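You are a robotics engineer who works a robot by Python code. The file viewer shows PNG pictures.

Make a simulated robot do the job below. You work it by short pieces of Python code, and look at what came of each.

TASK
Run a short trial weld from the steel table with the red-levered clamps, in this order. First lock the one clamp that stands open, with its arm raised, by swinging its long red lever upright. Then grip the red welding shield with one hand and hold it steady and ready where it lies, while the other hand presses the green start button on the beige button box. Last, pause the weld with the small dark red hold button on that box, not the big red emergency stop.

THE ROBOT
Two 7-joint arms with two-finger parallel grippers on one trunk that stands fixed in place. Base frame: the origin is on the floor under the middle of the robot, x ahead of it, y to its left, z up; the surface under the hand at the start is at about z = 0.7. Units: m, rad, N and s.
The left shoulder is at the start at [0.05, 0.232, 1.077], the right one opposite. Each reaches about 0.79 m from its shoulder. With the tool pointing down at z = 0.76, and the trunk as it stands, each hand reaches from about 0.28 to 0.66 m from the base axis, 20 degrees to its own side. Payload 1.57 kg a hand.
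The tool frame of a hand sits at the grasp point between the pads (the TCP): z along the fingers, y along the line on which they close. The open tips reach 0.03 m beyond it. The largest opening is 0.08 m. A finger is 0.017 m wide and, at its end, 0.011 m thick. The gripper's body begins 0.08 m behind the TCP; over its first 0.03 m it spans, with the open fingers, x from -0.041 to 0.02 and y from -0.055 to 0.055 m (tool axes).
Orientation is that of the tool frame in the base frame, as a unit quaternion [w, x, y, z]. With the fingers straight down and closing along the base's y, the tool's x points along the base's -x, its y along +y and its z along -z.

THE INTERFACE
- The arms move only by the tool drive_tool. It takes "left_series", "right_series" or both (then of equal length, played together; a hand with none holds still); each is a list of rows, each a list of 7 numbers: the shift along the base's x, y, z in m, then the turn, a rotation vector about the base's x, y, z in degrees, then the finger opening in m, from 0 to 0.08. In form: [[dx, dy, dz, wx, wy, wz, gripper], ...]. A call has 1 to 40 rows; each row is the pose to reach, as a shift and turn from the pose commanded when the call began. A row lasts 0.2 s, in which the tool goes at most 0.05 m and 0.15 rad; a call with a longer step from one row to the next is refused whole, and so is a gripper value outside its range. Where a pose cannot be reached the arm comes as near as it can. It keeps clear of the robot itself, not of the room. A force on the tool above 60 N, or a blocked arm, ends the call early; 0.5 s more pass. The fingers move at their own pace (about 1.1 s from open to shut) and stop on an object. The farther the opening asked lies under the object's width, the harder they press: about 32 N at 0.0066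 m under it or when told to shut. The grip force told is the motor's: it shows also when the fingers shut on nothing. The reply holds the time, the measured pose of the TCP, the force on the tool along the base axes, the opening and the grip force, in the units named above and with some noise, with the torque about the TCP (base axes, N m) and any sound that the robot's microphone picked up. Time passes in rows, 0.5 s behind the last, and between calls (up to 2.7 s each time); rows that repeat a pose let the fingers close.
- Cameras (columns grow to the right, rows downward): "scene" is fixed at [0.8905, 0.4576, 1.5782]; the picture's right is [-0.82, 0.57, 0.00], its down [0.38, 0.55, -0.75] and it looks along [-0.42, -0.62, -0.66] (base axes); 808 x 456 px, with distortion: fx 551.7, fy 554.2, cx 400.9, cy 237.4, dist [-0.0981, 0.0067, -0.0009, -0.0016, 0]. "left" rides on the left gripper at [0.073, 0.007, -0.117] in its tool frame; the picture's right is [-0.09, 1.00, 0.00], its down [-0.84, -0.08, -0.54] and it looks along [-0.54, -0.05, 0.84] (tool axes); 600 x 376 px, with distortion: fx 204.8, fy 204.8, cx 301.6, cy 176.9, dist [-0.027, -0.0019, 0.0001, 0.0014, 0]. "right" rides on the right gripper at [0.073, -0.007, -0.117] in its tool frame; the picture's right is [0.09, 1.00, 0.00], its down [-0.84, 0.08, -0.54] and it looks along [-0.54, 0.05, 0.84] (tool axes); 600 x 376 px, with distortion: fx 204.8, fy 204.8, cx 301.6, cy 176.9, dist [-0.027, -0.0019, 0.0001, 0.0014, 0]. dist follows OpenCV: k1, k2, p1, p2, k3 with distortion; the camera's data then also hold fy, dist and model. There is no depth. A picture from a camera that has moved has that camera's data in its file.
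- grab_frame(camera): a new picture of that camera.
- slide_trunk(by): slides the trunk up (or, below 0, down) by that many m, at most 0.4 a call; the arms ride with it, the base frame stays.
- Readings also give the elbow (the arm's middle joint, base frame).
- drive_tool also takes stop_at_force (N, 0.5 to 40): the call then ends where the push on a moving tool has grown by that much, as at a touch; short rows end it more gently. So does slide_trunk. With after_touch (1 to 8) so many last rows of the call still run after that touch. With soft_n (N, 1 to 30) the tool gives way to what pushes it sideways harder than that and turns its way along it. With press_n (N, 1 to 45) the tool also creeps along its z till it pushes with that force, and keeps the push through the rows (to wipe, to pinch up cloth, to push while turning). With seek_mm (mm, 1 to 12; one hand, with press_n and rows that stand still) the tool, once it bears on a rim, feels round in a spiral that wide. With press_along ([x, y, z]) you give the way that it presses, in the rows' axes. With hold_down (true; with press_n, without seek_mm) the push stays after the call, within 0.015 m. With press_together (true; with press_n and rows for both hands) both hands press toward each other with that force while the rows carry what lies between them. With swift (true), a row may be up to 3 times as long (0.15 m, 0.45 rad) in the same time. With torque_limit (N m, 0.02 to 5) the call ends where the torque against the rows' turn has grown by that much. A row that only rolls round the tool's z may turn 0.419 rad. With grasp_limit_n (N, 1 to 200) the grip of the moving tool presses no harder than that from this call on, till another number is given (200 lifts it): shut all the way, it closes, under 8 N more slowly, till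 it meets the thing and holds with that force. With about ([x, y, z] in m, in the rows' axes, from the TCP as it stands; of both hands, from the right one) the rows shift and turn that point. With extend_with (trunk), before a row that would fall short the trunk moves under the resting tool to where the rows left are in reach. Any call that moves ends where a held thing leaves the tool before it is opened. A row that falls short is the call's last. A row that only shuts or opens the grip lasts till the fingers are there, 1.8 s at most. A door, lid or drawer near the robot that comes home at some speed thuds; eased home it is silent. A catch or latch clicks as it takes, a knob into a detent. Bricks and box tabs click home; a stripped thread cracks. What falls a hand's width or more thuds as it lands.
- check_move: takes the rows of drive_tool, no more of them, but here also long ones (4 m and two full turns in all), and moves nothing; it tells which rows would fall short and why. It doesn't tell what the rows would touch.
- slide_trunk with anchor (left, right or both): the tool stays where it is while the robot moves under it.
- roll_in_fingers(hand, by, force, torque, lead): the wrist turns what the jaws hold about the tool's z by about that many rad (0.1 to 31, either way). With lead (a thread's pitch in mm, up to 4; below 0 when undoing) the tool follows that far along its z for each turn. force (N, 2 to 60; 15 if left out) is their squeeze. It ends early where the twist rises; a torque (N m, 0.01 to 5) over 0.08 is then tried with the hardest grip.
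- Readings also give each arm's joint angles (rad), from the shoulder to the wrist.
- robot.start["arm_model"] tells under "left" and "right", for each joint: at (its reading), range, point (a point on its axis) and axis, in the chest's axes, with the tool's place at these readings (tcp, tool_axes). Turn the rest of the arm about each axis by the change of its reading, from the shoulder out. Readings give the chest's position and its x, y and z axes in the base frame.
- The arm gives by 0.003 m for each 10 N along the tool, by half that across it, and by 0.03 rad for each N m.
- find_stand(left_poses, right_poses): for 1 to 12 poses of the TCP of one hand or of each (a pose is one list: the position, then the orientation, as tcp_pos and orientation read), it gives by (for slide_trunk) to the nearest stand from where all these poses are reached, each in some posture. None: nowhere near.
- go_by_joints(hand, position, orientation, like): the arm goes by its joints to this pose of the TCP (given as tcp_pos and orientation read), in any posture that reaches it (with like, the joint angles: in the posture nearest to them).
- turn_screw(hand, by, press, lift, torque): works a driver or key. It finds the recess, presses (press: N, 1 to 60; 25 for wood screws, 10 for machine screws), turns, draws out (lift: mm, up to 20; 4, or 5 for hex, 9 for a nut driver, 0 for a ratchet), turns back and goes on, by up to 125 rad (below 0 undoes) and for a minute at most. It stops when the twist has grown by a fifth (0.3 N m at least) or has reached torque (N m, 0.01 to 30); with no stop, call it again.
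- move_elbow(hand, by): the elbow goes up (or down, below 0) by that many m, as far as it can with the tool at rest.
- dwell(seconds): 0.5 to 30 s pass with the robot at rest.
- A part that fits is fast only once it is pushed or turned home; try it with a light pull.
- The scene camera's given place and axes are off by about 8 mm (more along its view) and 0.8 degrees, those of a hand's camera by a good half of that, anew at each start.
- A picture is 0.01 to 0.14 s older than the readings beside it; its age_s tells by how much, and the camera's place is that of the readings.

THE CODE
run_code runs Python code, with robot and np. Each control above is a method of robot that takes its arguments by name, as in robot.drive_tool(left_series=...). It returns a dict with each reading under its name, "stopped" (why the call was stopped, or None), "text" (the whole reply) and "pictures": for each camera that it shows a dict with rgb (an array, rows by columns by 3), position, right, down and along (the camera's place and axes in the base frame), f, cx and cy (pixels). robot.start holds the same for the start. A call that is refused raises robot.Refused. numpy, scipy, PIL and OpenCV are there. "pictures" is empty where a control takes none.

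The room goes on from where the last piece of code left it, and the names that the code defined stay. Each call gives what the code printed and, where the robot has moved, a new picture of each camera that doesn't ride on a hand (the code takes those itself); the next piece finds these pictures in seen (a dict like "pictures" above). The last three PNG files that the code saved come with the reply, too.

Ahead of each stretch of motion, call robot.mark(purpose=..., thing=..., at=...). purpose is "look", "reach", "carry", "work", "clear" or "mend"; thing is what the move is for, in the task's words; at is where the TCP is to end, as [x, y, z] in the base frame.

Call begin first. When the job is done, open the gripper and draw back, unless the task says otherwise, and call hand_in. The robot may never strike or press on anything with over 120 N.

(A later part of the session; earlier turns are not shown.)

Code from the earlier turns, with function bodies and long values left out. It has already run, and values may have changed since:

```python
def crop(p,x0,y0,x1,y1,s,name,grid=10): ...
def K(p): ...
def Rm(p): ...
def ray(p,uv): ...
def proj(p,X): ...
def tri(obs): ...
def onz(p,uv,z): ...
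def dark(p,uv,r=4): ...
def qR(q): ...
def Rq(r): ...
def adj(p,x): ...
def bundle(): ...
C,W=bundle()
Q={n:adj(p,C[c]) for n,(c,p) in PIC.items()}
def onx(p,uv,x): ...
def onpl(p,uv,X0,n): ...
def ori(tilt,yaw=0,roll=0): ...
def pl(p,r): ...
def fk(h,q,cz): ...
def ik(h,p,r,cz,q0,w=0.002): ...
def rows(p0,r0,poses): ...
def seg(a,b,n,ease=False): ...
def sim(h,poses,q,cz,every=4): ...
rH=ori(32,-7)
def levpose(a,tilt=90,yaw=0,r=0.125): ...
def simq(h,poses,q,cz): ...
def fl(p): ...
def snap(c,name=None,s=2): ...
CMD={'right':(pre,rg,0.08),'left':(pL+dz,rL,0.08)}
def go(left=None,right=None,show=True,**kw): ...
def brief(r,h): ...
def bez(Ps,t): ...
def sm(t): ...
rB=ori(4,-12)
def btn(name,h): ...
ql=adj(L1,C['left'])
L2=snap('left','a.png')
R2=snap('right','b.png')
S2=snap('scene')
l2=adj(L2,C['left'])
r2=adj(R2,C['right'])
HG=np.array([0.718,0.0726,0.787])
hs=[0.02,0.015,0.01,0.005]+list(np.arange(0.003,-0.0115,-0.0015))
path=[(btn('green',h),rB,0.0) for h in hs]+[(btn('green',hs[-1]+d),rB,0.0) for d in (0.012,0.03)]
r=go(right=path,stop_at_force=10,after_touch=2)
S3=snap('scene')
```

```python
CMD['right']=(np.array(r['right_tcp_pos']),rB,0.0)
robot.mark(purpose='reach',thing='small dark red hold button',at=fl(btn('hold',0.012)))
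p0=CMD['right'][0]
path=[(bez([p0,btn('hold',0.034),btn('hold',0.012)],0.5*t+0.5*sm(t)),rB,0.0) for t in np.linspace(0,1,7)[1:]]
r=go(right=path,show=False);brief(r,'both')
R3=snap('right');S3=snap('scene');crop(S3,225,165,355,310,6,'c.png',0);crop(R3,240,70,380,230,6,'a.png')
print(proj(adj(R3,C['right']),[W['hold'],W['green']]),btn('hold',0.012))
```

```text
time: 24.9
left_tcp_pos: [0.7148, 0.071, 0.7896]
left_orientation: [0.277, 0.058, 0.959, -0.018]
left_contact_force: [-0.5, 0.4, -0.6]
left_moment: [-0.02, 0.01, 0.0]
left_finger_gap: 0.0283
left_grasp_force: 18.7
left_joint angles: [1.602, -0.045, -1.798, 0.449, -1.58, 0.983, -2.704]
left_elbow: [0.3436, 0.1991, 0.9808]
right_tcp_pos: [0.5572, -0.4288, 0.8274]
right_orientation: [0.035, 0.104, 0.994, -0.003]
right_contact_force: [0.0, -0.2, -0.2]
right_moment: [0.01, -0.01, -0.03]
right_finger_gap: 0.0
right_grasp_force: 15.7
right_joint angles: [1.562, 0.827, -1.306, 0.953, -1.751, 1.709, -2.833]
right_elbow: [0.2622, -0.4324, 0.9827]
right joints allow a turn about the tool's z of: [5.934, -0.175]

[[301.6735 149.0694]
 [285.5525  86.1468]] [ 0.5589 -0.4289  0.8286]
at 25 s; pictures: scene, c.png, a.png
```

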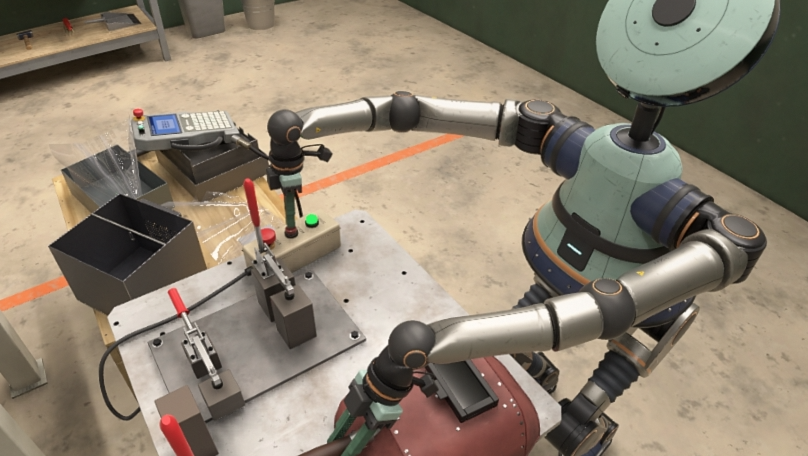

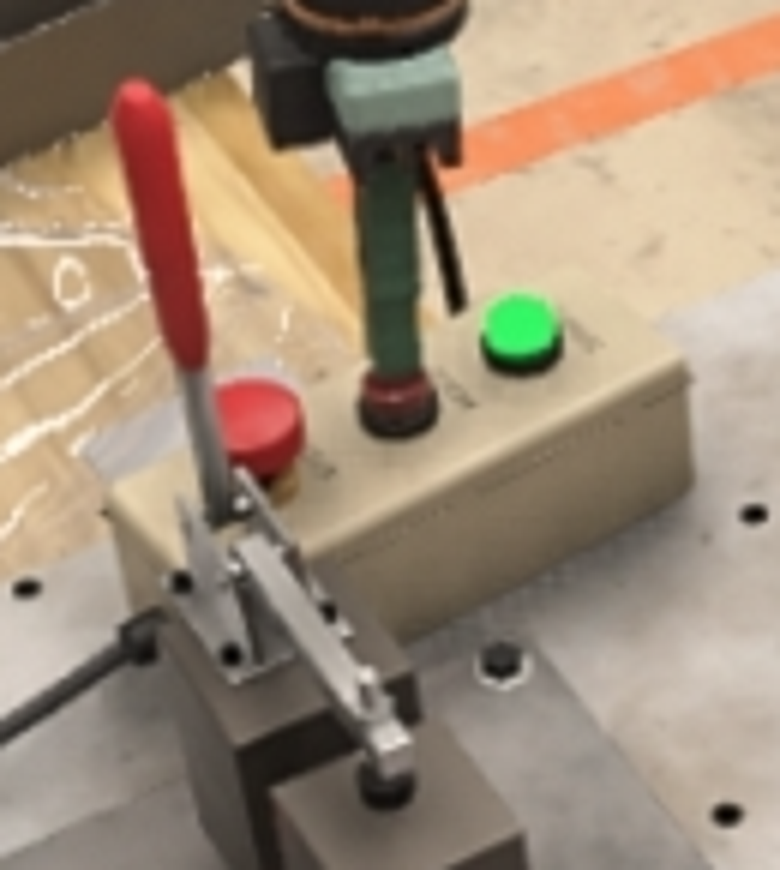

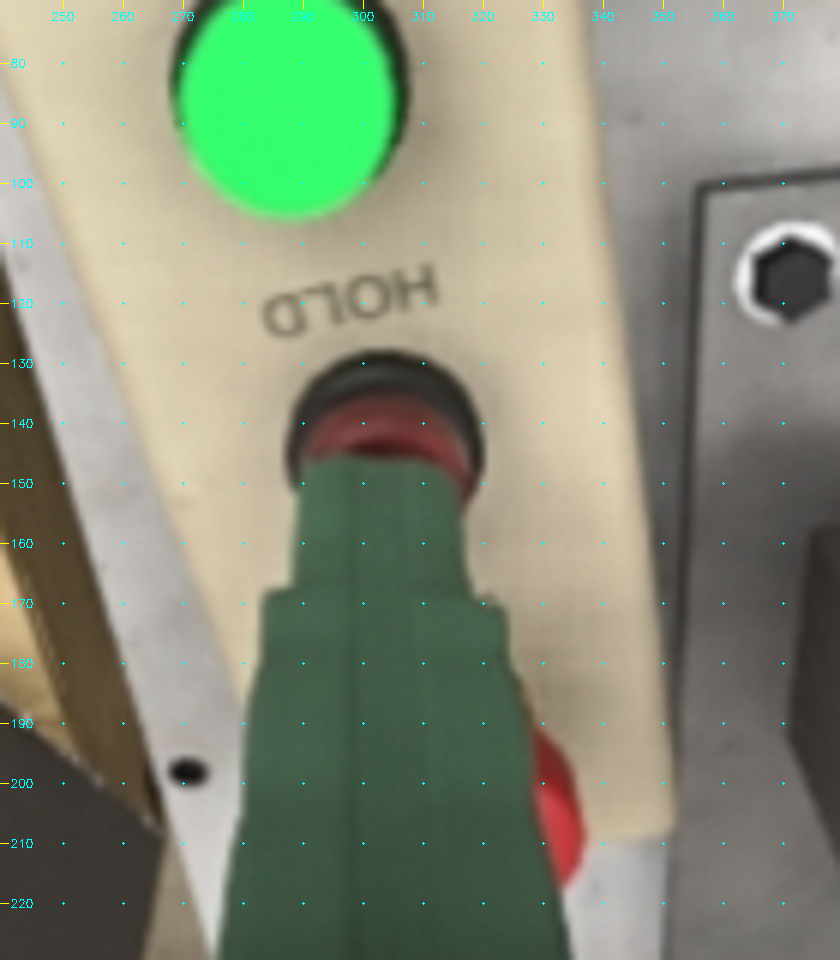

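```python
robot.mark(purpose='work',thing='small dark red hold button',at=fl(btn('hold',-0.004)))
o=np.array([0.001,0.0008,0])
hs=[0.008,0.005]+list(np.arange(0.003,-0.0115,-0.0015))
path=[(btn('hold',h)+o,rB,0.0) for h in hs]+[(btn('hold',hs[-1]+d)+o,rB,0.0) for d in (0.012,0.03)]
r=go(right=path,stop_at_force=10,after_touch=2,show=False);brief(r,'both')
S3=snap('scene');crop(S3,225,165,355,310,6,'c.png',0)
```

```text
time: 28.0
left_tcp_pos: [0.7148, 0.071, 0.7896]
left_orientation: [0.275, 0.058, 0.959, -0.017]
left_contact_force: [-1.0, 0.1, 0.2]
left_moment: [-0.03, 0.01, -0.02]
left_finger_gap: 0.0283
left_grasp_force: 18.4
left_joint angles: [1.602, -0.044, -1.798, 0.449, -1.578, 0.981, -2.705]
left_elbow: [0.3436, 0.1991, 0.9808]
right_tcp_pos: [0.5589, -0.4302, 0.8472]
right_orientation: [0.036, 0.103, 0.994, -0.004]
right_contact_force: [0.3, -0.8, 0.4]
right_moment: [0.01, 0.0, 0.03]
right_finger_gap: 0.0
right_grasp_force: 15.4
right_joint angles: [1.602, 0.815, -1.302, 0.927, -1.752, 1.747, -2.843]
right_elbow: [0.2652, -0.4337, 0.9903]
right joints allow a turn about the tool's z of: [5.934, -0.175]
a touch in row 9; it went on from row 13
heard: click
at 28 s; pictures: scene, c.png
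```

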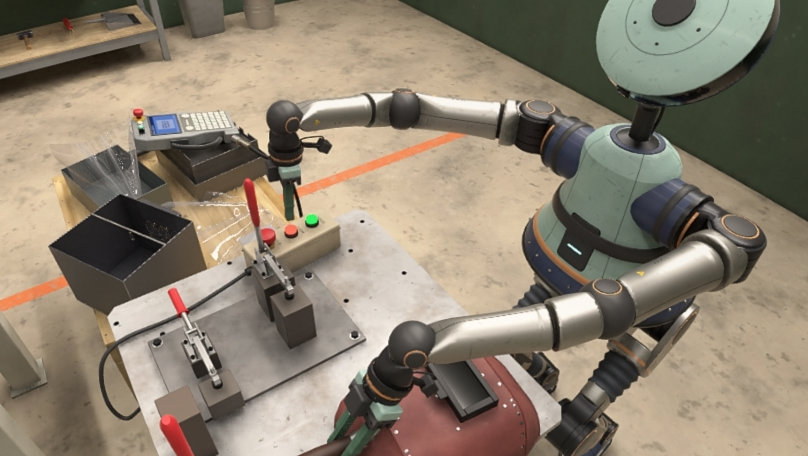

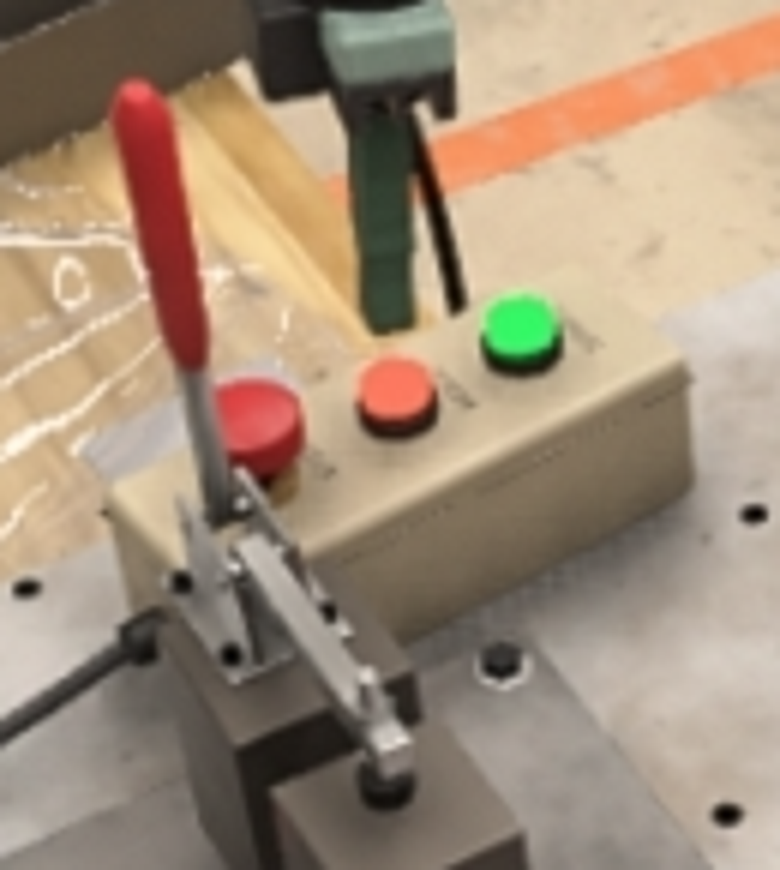

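```python
CMD['right']=(np.array(r['right_tcp_pos']),rB,0.0)
CMD['left']=(np.array(r['left_tcp_pos']),rH,0.0)
pl0,pr0=CMD['left'][0],CMD['right'][0]
eL=pl0+[-0.11,0.025,0.17];eR=pr0+[-0.08,0.0,0.11]
ts=[0.5*t+0.5*sm(t) for t in np.linspace(0,1,11)[1:]]
pathL=[(bez([pl0,pl0+[-0.025,0.003,0.09],eL],t),rH,0.06+0.02*min(1,2*t)) for t in ts]
pathR=[(bez([pr0,pr0+[-0.015,0,0.06],eR],t),ori(4+8*t,-12),0.08*min(1,1.5*t)) for t in ts]
ck=robot.check_move(left_series=rows(*CMD['left'][:2],pathL),right_series=rows(*CMD['right'][:2],pathR))['text'];print(ck)
if 'every row' in ck:
    robot.mark(purpose='clear',thing='red welding shield and button box',at=fl(eL))
    r=go(left=[(pl0,rH,0.06)],show=False);print(r['left_finger_gap'],r['stopped'])
    if r['left_finger_gap']>0.045:
        r=go(left=pathL,right=pathR,show=False);brief(r,'both')
S4=snap('scene','a.png');L4=snap('left','b.png');R4=snap('right','c.png')
```

```text
every row is in reach
0.0602 None
time: 31.2
left_tcp_pos: [0.6049, 0.0974, 0.9562]
left_orientation: [0.279, 0.057, 0.958, -0.016]
left_contact_force: [0.6, 0.2, 0.2]
left_moment: [0.01, 0.02, 0.01]
left_finger_gap: 0.0798
left_grasp_force: 0.0
left_joint angles: [2.021, 0.375, -1.759, 1.304, -1.574, 1.272, -2.311]
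left_elbow: [0.3062, 0.3232, 1.0977]
right_tcp_pos: [0.4803, -0.4272, 0.9578]
right_orientation: [0.105, 0.105, 0.989, -0.009]
right_contact_force: [1.1, -0.1, -0.5]
right_moment: [0.02, 0.01, -0.01]
right_finger_gap: 0.08
right_grasp_force: 0.1
right_joint angles: [1.808, 1.089, -1.271, 1.412, -1.649, 1.909, -2.628]
right_elbow: [0.1978, -0.4847, 1.0199]
left joints allow a turn about the tool's z of: [0.524, -5.236]
right joints allow a turn about the tool's z of: [5.585, -0.349]
at 31 s; pictures: scene, a.png, b.png, c.png
```

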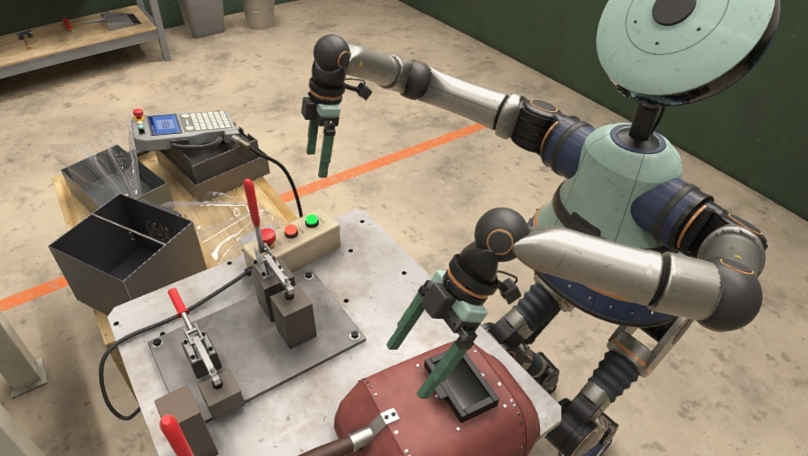

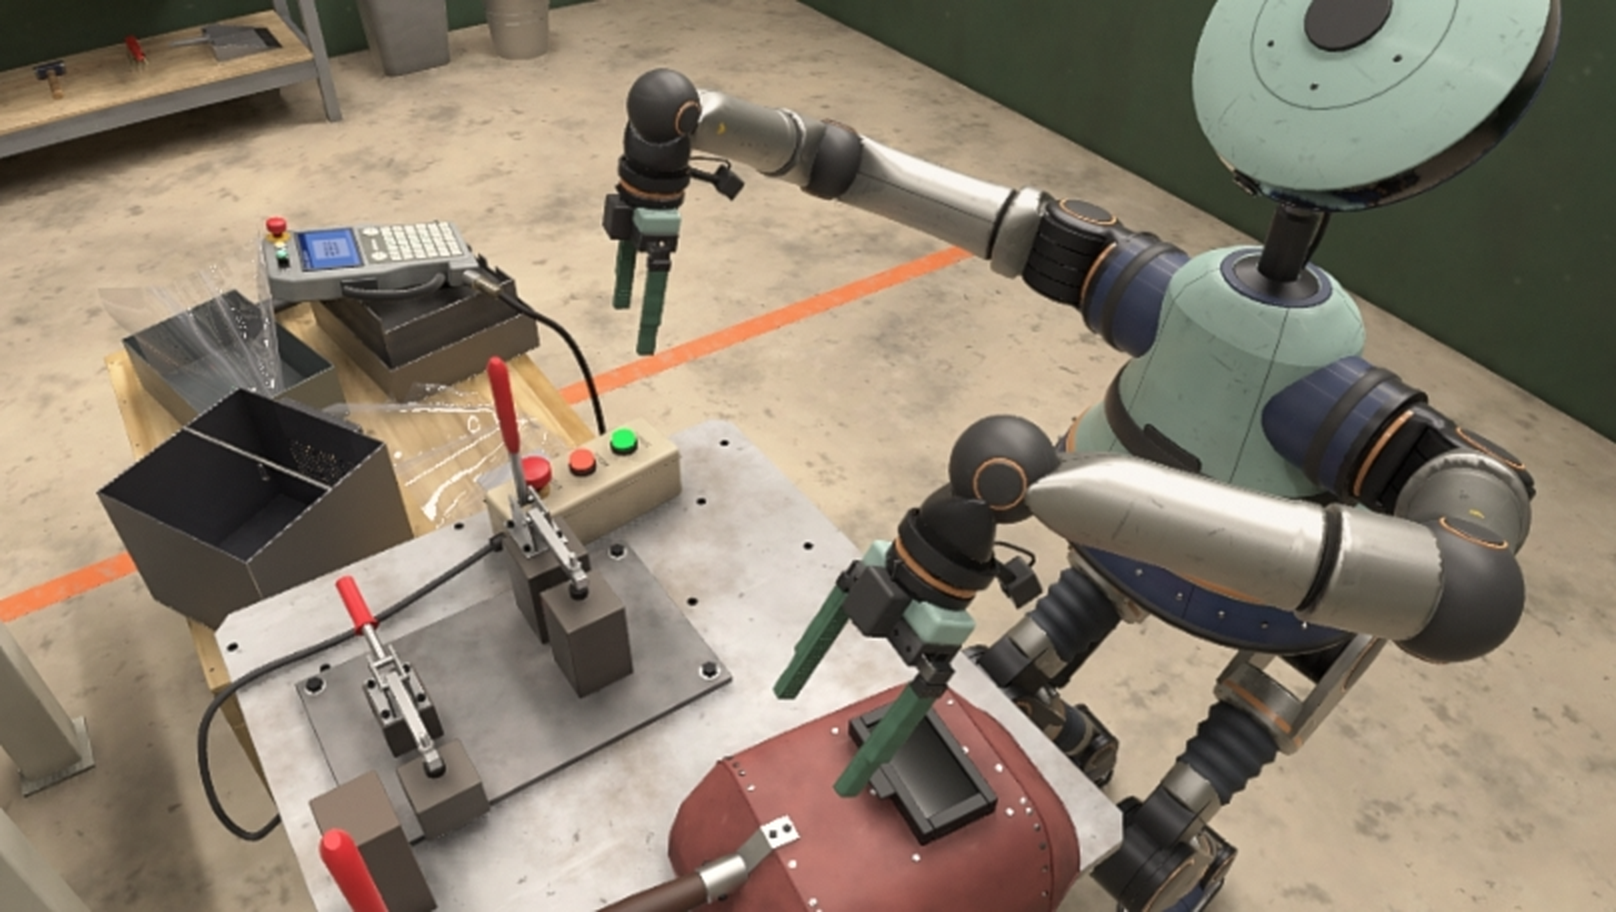

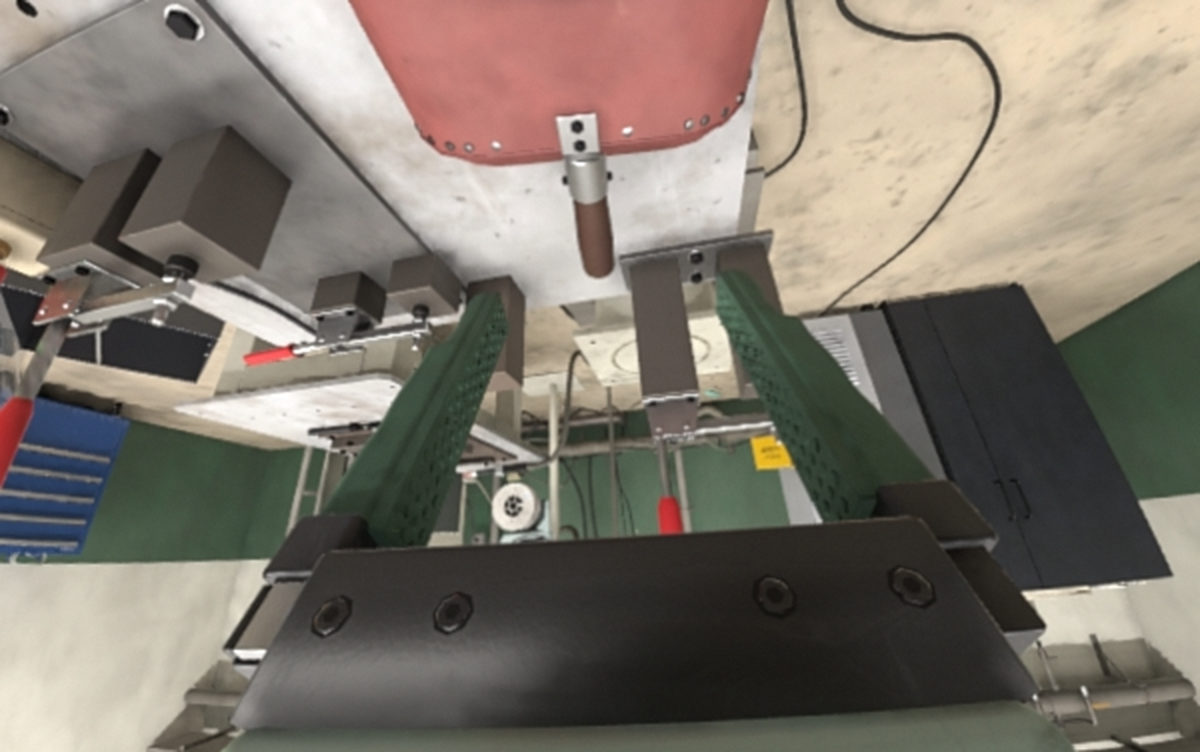

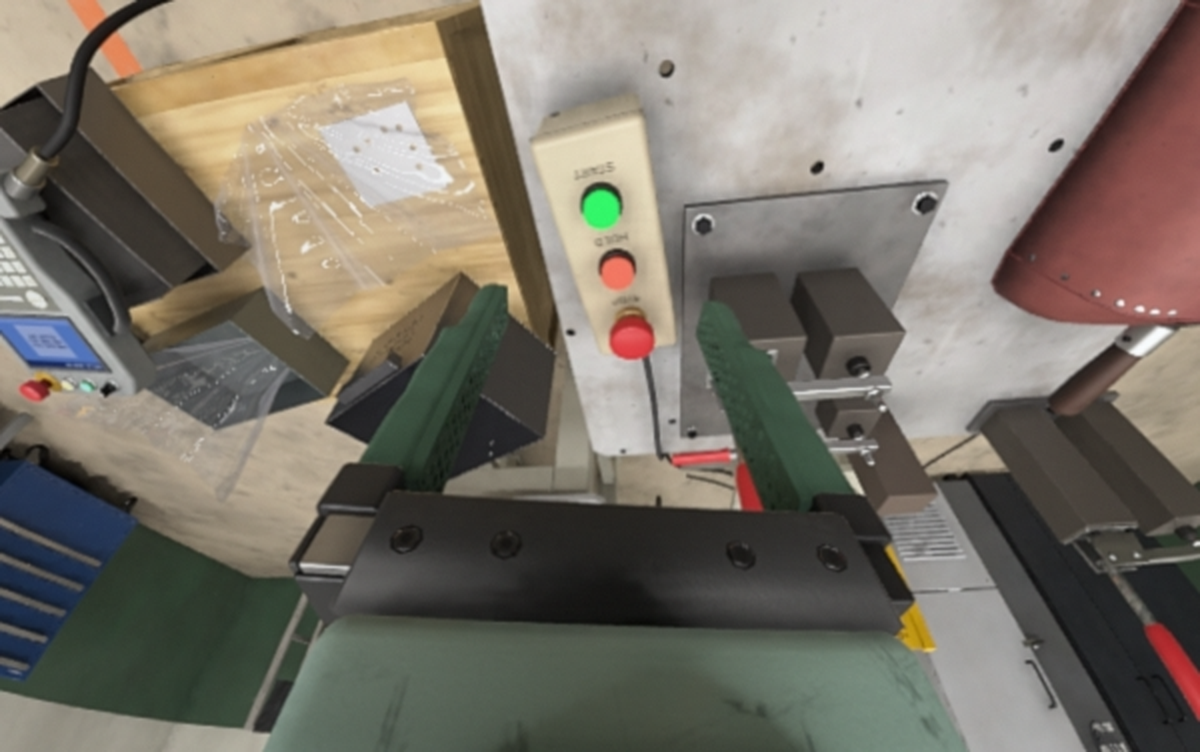

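Request:
hand_in()

```text
Handed in.
```

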